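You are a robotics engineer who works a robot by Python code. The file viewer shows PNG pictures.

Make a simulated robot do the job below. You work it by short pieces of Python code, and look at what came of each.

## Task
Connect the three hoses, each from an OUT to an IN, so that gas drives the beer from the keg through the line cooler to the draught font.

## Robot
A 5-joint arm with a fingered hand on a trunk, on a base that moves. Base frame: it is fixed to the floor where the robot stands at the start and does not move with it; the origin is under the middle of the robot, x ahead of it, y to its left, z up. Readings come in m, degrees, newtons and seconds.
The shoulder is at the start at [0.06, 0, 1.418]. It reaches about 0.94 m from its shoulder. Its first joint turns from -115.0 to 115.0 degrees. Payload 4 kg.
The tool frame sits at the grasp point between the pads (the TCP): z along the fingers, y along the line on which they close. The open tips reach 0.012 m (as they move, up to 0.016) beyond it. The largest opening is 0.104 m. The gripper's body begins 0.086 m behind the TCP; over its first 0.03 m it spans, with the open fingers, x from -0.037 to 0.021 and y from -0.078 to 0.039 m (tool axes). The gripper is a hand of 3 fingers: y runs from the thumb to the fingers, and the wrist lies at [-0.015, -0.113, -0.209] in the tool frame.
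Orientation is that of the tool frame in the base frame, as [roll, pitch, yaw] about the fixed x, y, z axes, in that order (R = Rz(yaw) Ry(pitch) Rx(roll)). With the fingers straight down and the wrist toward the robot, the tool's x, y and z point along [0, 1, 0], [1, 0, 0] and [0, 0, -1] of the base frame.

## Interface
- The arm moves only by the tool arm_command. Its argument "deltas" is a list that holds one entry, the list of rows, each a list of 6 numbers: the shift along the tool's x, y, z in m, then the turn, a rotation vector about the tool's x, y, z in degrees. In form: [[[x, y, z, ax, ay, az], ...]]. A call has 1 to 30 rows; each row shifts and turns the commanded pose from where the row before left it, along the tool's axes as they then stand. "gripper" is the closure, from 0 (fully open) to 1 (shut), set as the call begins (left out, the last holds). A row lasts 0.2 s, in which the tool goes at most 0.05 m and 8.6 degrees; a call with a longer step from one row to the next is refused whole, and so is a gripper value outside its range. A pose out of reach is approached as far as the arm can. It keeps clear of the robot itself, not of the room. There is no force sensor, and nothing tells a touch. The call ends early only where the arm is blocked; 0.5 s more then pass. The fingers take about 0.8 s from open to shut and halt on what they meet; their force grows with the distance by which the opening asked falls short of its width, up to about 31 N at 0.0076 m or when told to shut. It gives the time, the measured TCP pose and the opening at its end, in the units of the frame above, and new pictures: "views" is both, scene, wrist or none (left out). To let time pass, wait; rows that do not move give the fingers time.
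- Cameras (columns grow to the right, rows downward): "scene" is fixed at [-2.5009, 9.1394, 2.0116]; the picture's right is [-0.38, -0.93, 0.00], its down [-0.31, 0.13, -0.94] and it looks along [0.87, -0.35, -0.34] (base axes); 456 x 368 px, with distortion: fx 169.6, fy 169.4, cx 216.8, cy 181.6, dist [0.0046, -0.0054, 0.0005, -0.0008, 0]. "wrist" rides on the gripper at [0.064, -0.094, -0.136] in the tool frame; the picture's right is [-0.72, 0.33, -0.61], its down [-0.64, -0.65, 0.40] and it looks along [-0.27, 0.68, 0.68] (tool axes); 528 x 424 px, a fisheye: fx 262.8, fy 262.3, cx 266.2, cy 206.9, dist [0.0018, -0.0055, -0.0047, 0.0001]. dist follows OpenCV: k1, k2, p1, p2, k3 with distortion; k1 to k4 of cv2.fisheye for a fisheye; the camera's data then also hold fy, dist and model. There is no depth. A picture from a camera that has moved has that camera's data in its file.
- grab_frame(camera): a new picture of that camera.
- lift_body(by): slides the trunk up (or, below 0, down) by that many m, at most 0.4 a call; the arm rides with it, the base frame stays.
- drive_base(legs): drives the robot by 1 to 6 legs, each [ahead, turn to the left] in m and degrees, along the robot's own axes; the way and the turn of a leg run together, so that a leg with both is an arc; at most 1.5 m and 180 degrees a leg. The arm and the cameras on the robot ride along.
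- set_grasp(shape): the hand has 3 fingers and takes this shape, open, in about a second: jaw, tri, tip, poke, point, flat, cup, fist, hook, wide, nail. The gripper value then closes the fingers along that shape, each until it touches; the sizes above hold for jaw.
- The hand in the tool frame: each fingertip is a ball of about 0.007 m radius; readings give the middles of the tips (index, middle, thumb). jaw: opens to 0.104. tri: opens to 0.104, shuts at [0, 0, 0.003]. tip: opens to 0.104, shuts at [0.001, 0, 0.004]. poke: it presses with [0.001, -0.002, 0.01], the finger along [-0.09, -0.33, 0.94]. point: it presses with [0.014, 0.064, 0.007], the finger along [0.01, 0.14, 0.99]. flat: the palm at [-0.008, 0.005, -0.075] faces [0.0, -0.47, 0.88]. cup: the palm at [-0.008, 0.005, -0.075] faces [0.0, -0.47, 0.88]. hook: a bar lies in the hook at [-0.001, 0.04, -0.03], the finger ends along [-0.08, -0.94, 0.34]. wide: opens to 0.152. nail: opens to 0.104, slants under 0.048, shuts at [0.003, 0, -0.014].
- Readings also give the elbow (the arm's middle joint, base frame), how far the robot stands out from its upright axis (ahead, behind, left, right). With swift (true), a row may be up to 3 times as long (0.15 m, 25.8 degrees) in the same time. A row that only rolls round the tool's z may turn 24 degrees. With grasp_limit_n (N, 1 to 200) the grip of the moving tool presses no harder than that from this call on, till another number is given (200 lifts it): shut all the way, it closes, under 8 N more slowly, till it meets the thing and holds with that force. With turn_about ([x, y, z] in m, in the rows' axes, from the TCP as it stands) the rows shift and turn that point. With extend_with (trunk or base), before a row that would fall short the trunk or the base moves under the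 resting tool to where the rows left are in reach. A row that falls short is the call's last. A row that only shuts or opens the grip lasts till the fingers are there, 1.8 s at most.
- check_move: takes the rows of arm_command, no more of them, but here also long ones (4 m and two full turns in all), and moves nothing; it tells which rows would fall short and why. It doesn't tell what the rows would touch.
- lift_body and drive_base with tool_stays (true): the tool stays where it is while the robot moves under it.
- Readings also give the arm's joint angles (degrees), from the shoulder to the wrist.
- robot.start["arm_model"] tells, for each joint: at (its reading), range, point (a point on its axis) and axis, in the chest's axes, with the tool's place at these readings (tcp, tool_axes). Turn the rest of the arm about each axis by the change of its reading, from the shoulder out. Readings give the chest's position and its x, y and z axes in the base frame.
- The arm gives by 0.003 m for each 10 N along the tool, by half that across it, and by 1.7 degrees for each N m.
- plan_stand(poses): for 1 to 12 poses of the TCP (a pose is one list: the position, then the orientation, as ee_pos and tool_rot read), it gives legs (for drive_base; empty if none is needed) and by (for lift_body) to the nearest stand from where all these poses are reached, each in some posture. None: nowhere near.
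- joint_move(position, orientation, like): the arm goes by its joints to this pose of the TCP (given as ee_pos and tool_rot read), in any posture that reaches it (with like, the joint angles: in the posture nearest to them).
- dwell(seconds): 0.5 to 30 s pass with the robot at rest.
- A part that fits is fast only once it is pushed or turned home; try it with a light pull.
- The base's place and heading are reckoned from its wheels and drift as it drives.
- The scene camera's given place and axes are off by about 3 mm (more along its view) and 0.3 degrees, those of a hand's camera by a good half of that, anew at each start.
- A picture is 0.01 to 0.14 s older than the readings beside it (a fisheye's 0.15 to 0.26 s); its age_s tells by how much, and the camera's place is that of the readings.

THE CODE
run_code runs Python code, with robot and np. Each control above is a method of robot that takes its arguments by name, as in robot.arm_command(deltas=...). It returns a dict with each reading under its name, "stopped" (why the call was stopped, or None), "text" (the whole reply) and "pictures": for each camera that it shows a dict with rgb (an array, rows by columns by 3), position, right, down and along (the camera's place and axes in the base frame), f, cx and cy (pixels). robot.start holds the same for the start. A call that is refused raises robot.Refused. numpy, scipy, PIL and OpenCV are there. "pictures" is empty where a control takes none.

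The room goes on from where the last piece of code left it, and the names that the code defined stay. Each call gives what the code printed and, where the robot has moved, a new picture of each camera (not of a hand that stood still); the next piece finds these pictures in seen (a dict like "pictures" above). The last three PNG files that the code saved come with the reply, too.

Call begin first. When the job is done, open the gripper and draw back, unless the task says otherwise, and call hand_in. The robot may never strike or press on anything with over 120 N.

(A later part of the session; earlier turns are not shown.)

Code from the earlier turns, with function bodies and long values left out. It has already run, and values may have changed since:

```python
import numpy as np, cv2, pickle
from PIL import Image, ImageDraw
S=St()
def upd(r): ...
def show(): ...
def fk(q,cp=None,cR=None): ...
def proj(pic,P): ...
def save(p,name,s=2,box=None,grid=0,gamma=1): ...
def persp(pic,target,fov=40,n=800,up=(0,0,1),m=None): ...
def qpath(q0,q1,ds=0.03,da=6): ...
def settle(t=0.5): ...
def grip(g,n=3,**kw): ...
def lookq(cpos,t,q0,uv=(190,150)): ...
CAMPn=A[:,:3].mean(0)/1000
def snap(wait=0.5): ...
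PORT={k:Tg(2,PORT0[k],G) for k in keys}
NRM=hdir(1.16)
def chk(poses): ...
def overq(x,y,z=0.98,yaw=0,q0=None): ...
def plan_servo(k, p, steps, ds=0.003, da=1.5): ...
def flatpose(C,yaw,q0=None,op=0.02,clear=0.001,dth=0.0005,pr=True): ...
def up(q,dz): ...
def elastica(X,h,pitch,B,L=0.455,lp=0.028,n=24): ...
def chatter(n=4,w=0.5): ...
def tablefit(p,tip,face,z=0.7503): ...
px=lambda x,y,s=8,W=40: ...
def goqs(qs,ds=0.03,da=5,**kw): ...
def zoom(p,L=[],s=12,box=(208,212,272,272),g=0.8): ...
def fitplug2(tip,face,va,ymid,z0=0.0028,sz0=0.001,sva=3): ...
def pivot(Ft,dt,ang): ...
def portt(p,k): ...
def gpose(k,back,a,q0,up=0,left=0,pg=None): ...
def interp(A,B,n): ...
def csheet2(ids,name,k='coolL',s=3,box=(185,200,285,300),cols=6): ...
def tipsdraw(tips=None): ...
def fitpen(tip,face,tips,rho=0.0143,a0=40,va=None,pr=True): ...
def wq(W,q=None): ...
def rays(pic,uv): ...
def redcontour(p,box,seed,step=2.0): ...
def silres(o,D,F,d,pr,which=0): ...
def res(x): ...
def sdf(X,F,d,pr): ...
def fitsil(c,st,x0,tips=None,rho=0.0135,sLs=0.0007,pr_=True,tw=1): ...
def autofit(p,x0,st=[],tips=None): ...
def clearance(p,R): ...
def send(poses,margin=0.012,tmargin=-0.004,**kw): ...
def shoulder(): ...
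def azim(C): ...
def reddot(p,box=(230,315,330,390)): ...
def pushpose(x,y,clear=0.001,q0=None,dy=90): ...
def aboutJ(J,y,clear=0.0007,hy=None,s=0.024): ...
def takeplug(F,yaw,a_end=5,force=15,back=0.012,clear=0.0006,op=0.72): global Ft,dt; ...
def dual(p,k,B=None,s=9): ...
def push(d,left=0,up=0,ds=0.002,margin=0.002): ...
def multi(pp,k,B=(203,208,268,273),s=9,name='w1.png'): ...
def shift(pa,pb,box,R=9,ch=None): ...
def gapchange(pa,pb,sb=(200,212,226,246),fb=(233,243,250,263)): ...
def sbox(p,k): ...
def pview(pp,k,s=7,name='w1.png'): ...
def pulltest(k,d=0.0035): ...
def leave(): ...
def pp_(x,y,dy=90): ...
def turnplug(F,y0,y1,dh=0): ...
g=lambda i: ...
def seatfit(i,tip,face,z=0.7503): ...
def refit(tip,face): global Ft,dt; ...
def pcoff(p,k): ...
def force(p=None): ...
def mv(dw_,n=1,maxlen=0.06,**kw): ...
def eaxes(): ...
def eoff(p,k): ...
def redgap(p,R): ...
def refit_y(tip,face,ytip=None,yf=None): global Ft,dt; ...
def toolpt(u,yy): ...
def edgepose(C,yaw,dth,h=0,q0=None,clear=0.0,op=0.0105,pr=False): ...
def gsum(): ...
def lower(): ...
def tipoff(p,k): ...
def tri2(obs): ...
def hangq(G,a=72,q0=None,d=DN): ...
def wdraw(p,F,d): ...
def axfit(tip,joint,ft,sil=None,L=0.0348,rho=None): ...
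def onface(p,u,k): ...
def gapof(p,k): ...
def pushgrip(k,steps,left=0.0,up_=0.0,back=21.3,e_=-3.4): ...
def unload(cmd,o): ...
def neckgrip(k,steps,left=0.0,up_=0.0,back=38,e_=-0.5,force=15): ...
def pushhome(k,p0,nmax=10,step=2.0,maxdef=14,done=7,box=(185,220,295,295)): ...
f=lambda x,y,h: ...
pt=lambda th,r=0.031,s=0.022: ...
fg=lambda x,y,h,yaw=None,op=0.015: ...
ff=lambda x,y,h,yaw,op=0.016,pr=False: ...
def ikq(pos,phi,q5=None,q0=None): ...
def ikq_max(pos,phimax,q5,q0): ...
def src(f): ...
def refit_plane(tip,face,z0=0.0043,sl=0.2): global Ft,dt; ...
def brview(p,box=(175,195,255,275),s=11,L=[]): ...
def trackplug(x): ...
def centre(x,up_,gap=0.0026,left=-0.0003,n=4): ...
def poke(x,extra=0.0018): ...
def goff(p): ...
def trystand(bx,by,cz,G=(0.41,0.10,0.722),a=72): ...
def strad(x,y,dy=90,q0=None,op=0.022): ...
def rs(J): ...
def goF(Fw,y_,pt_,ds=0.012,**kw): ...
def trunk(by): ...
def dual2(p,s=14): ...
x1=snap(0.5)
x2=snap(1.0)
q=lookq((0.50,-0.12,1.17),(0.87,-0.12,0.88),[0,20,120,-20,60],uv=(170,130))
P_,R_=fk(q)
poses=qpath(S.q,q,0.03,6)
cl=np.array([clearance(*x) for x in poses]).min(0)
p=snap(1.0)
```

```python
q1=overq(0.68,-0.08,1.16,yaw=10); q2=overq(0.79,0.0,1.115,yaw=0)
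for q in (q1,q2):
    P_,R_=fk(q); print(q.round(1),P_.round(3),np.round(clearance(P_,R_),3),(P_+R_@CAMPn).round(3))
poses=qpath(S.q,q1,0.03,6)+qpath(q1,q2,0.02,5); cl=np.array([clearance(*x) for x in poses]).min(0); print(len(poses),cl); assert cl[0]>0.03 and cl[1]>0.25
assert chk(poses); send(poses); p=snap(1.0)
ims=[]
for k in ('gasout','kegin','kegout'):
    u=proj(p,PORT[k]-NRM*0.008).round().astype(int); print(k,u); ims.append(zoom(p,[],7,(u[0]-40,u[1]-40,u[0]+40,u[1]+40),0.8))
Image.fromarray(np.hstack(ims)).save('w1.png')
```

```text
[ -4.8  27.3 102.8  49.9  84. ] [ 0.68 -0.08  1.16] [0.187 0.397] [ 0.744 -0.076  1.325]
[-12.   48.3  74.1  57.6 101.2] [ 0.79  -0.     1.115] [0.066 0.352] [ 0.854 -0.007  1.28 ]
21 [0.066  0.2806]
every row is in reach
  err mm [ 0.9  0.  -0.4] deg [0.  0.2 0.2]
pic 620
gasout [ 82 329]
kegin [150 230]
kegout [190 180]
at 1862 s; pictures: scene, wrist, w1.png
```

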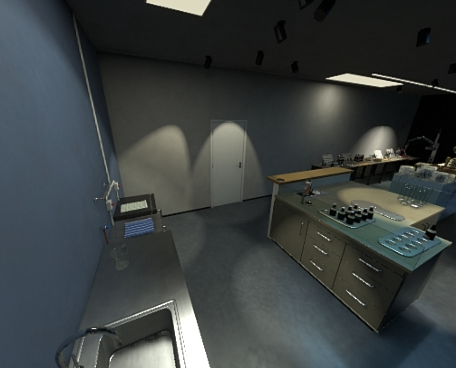

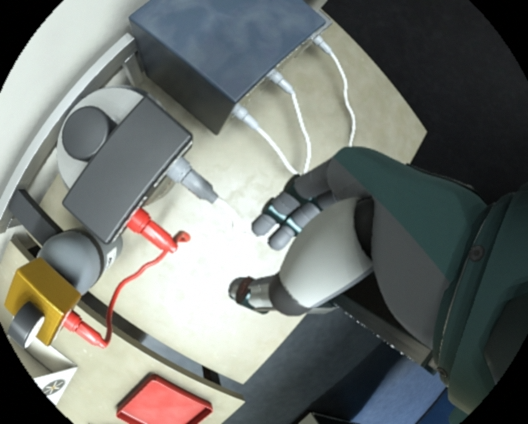

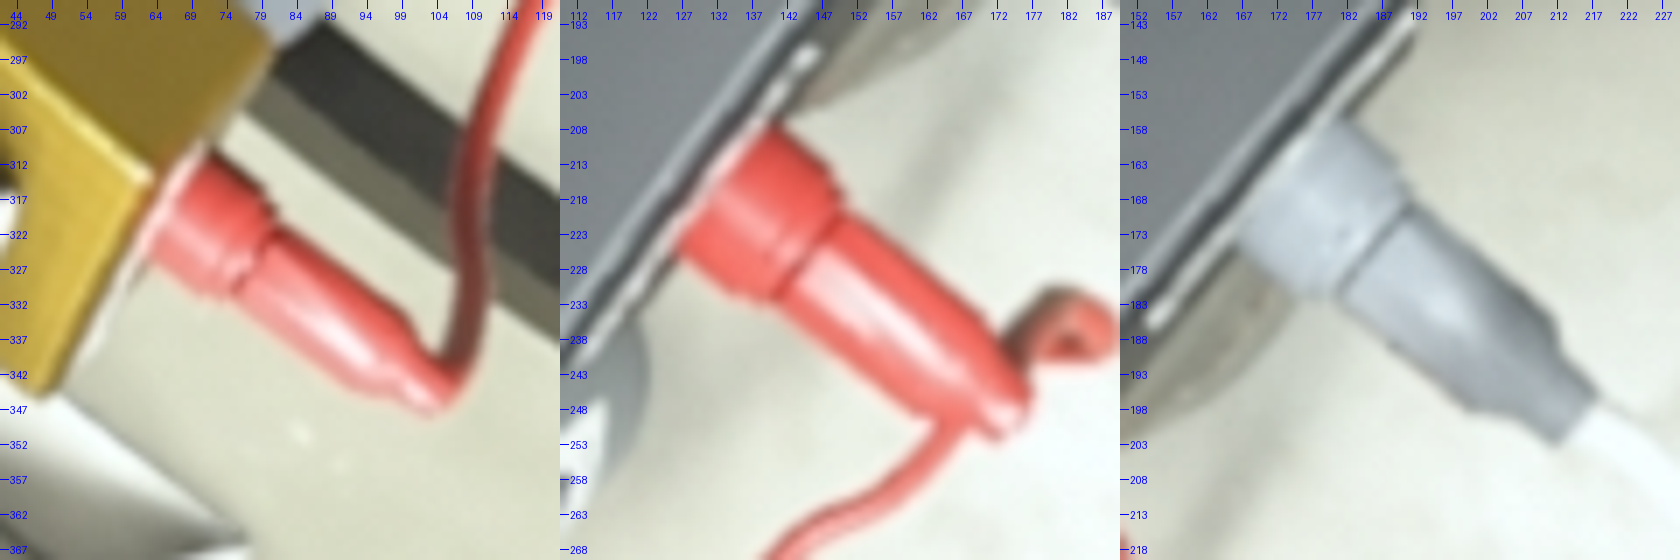

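```python
q1=overq(0.77,-0.29,1.12,yaw=0); q2=overq(0.79,-0.29,0.94,yaw=0)
poses=qpath(S.q,q1,0.03,6)+qpath(q1,q2,0.02,5); cl=np.array([clearance(*x) for x in poses]).min(0); print(len(poses),cl); assert cl[0]>0.02 and cl[1]>0.15
assert chk(poses); send(poses); p=snap(1.0)
ims=[]
for k in ('coolL','coolR','font'):
    u=proj(p,PORT[k]-NRM*0.008).round().astype(int); print(k,u); ims.append(zoom(p,[],8,(u[0]-35,u[1]-35,u[0]+35,u[1]+35),1.3))
Image.fromarray(np.hstack(ims)).save('w1.png')
```

```text
20 [0.068  0.1772]
every row is in reach
  err mm [-1.2 -0.3  0.3] deg [ 0.01 -0.   -0.1 ]
pic 621
coolL [122 261]
coolR [176 188]
font [261  94]
at 1867 s; pictures: scene, wrist, w1.png
```

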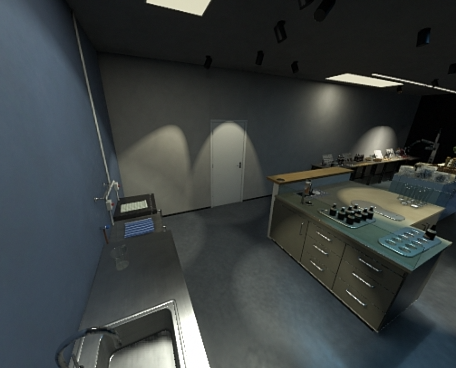

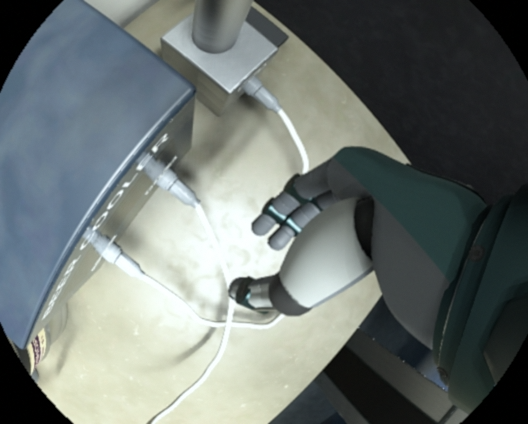

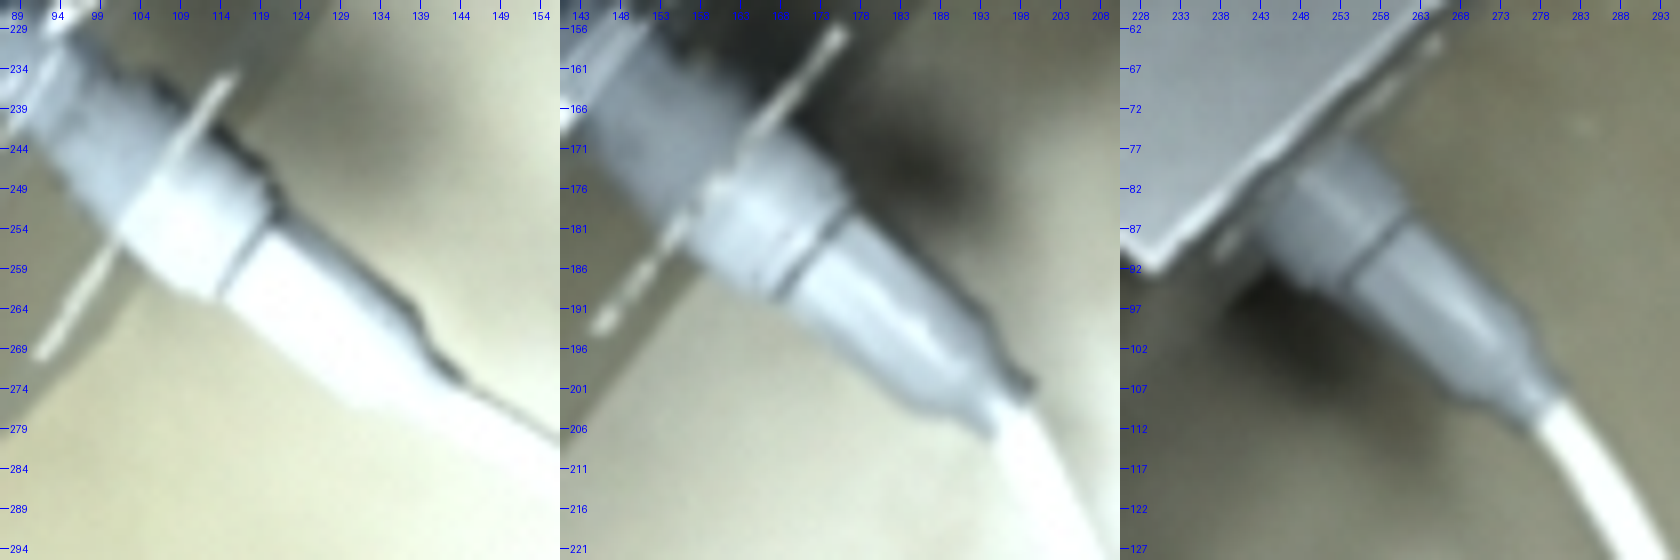

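```python
q1=overq(0.70,-0.26,1.08,yaw=10)
q2=lookq((0.50,-0.14,1.25),(0.87,-0.12,0.90),[0,20,120,-20,0],uv=(170,170))
poses=qpath(S.q,q1,0.03,6)+qpath(q1,q2,0.03,6); cl=np.array([clearance(*x) for x in poses]).min(0); print(len(poses),cl); assert cl[0]>0.05 and cl[1]>0.15
for i in range(0,len(poses),28):
    assert chk(poses[i:i+28]); send(poses[i:i+28])
grip(0.0,4); p=snap(3.0); show(); save(p,'w1.png',s=2)
```

```text
look [  0.4   9.  139.2 -19.1 -59. ] 0.0 tcp [ 0.6597 -0.1822  1.1857] cam [ 0.5  -0.14  1.25]
31 [0.0766 0.2034]
every row is in reach
  err mm [ 0.5 -0.6  0.5] deg [ 0.26  0.08 -0.29]
every row is in reach
  err mm [-0.6  0.2 -1.1] deg [-0.09 -0.2   0.13]
opening 0.1006 [ 0.0058  0.0585  0.0016 -0.0112  0.059   0.0037 -0.0008 -0.0589  0.0021]
pic 622
t 1879.3 p [ 0.6591 -0.1824  1.1849] rpy [-175.5, 41.9, 135.2] q [  0.3   9.3 139.4 -19.8 -59. ] op 0.1006 base [ 0.1289 -0.1491 -0.8   ] chest [ 0.1286 -0.1489  1.3107]
at 1879 s; pictures: scene, wrist, w1.png
```

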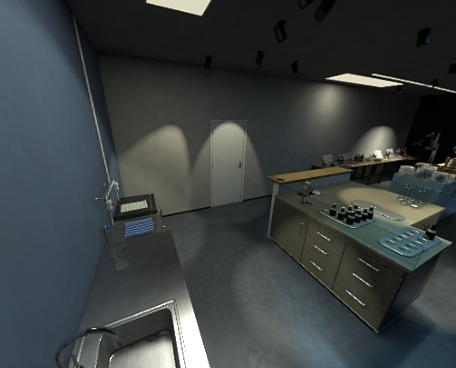

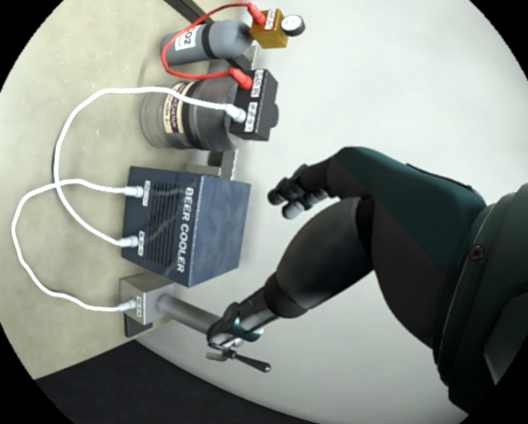

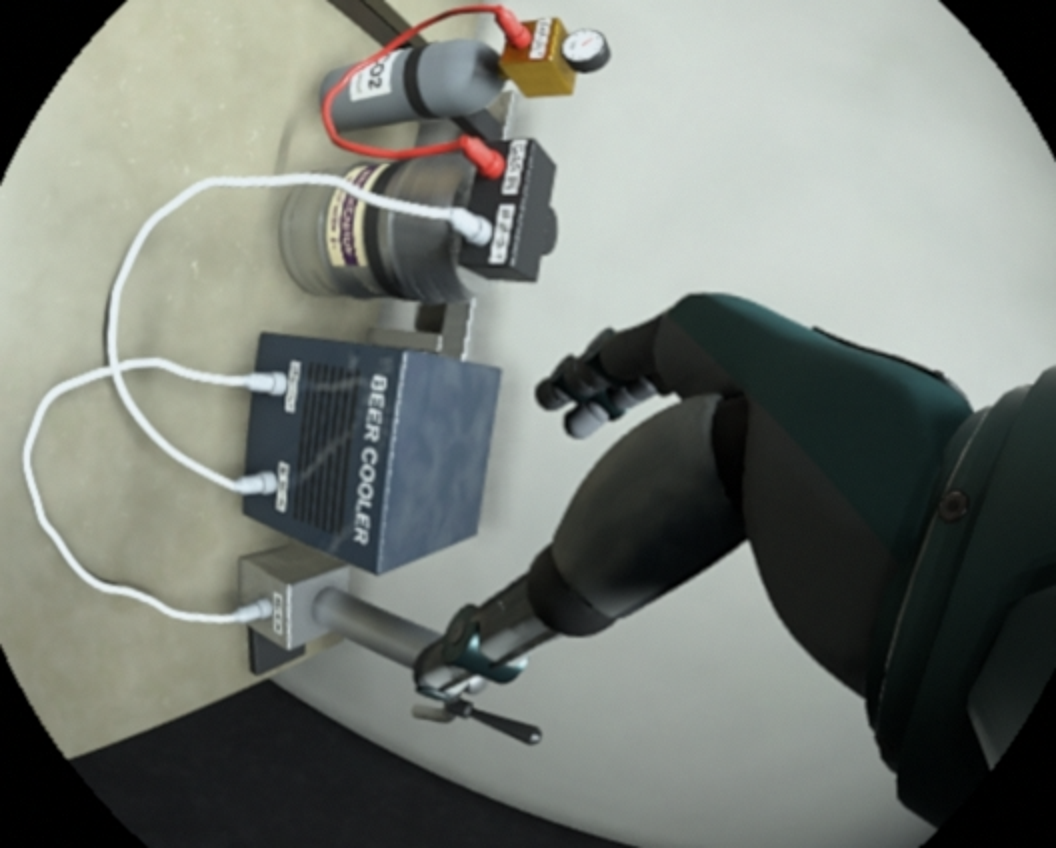

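Request:
hand_in()

```text
Handed in.
```

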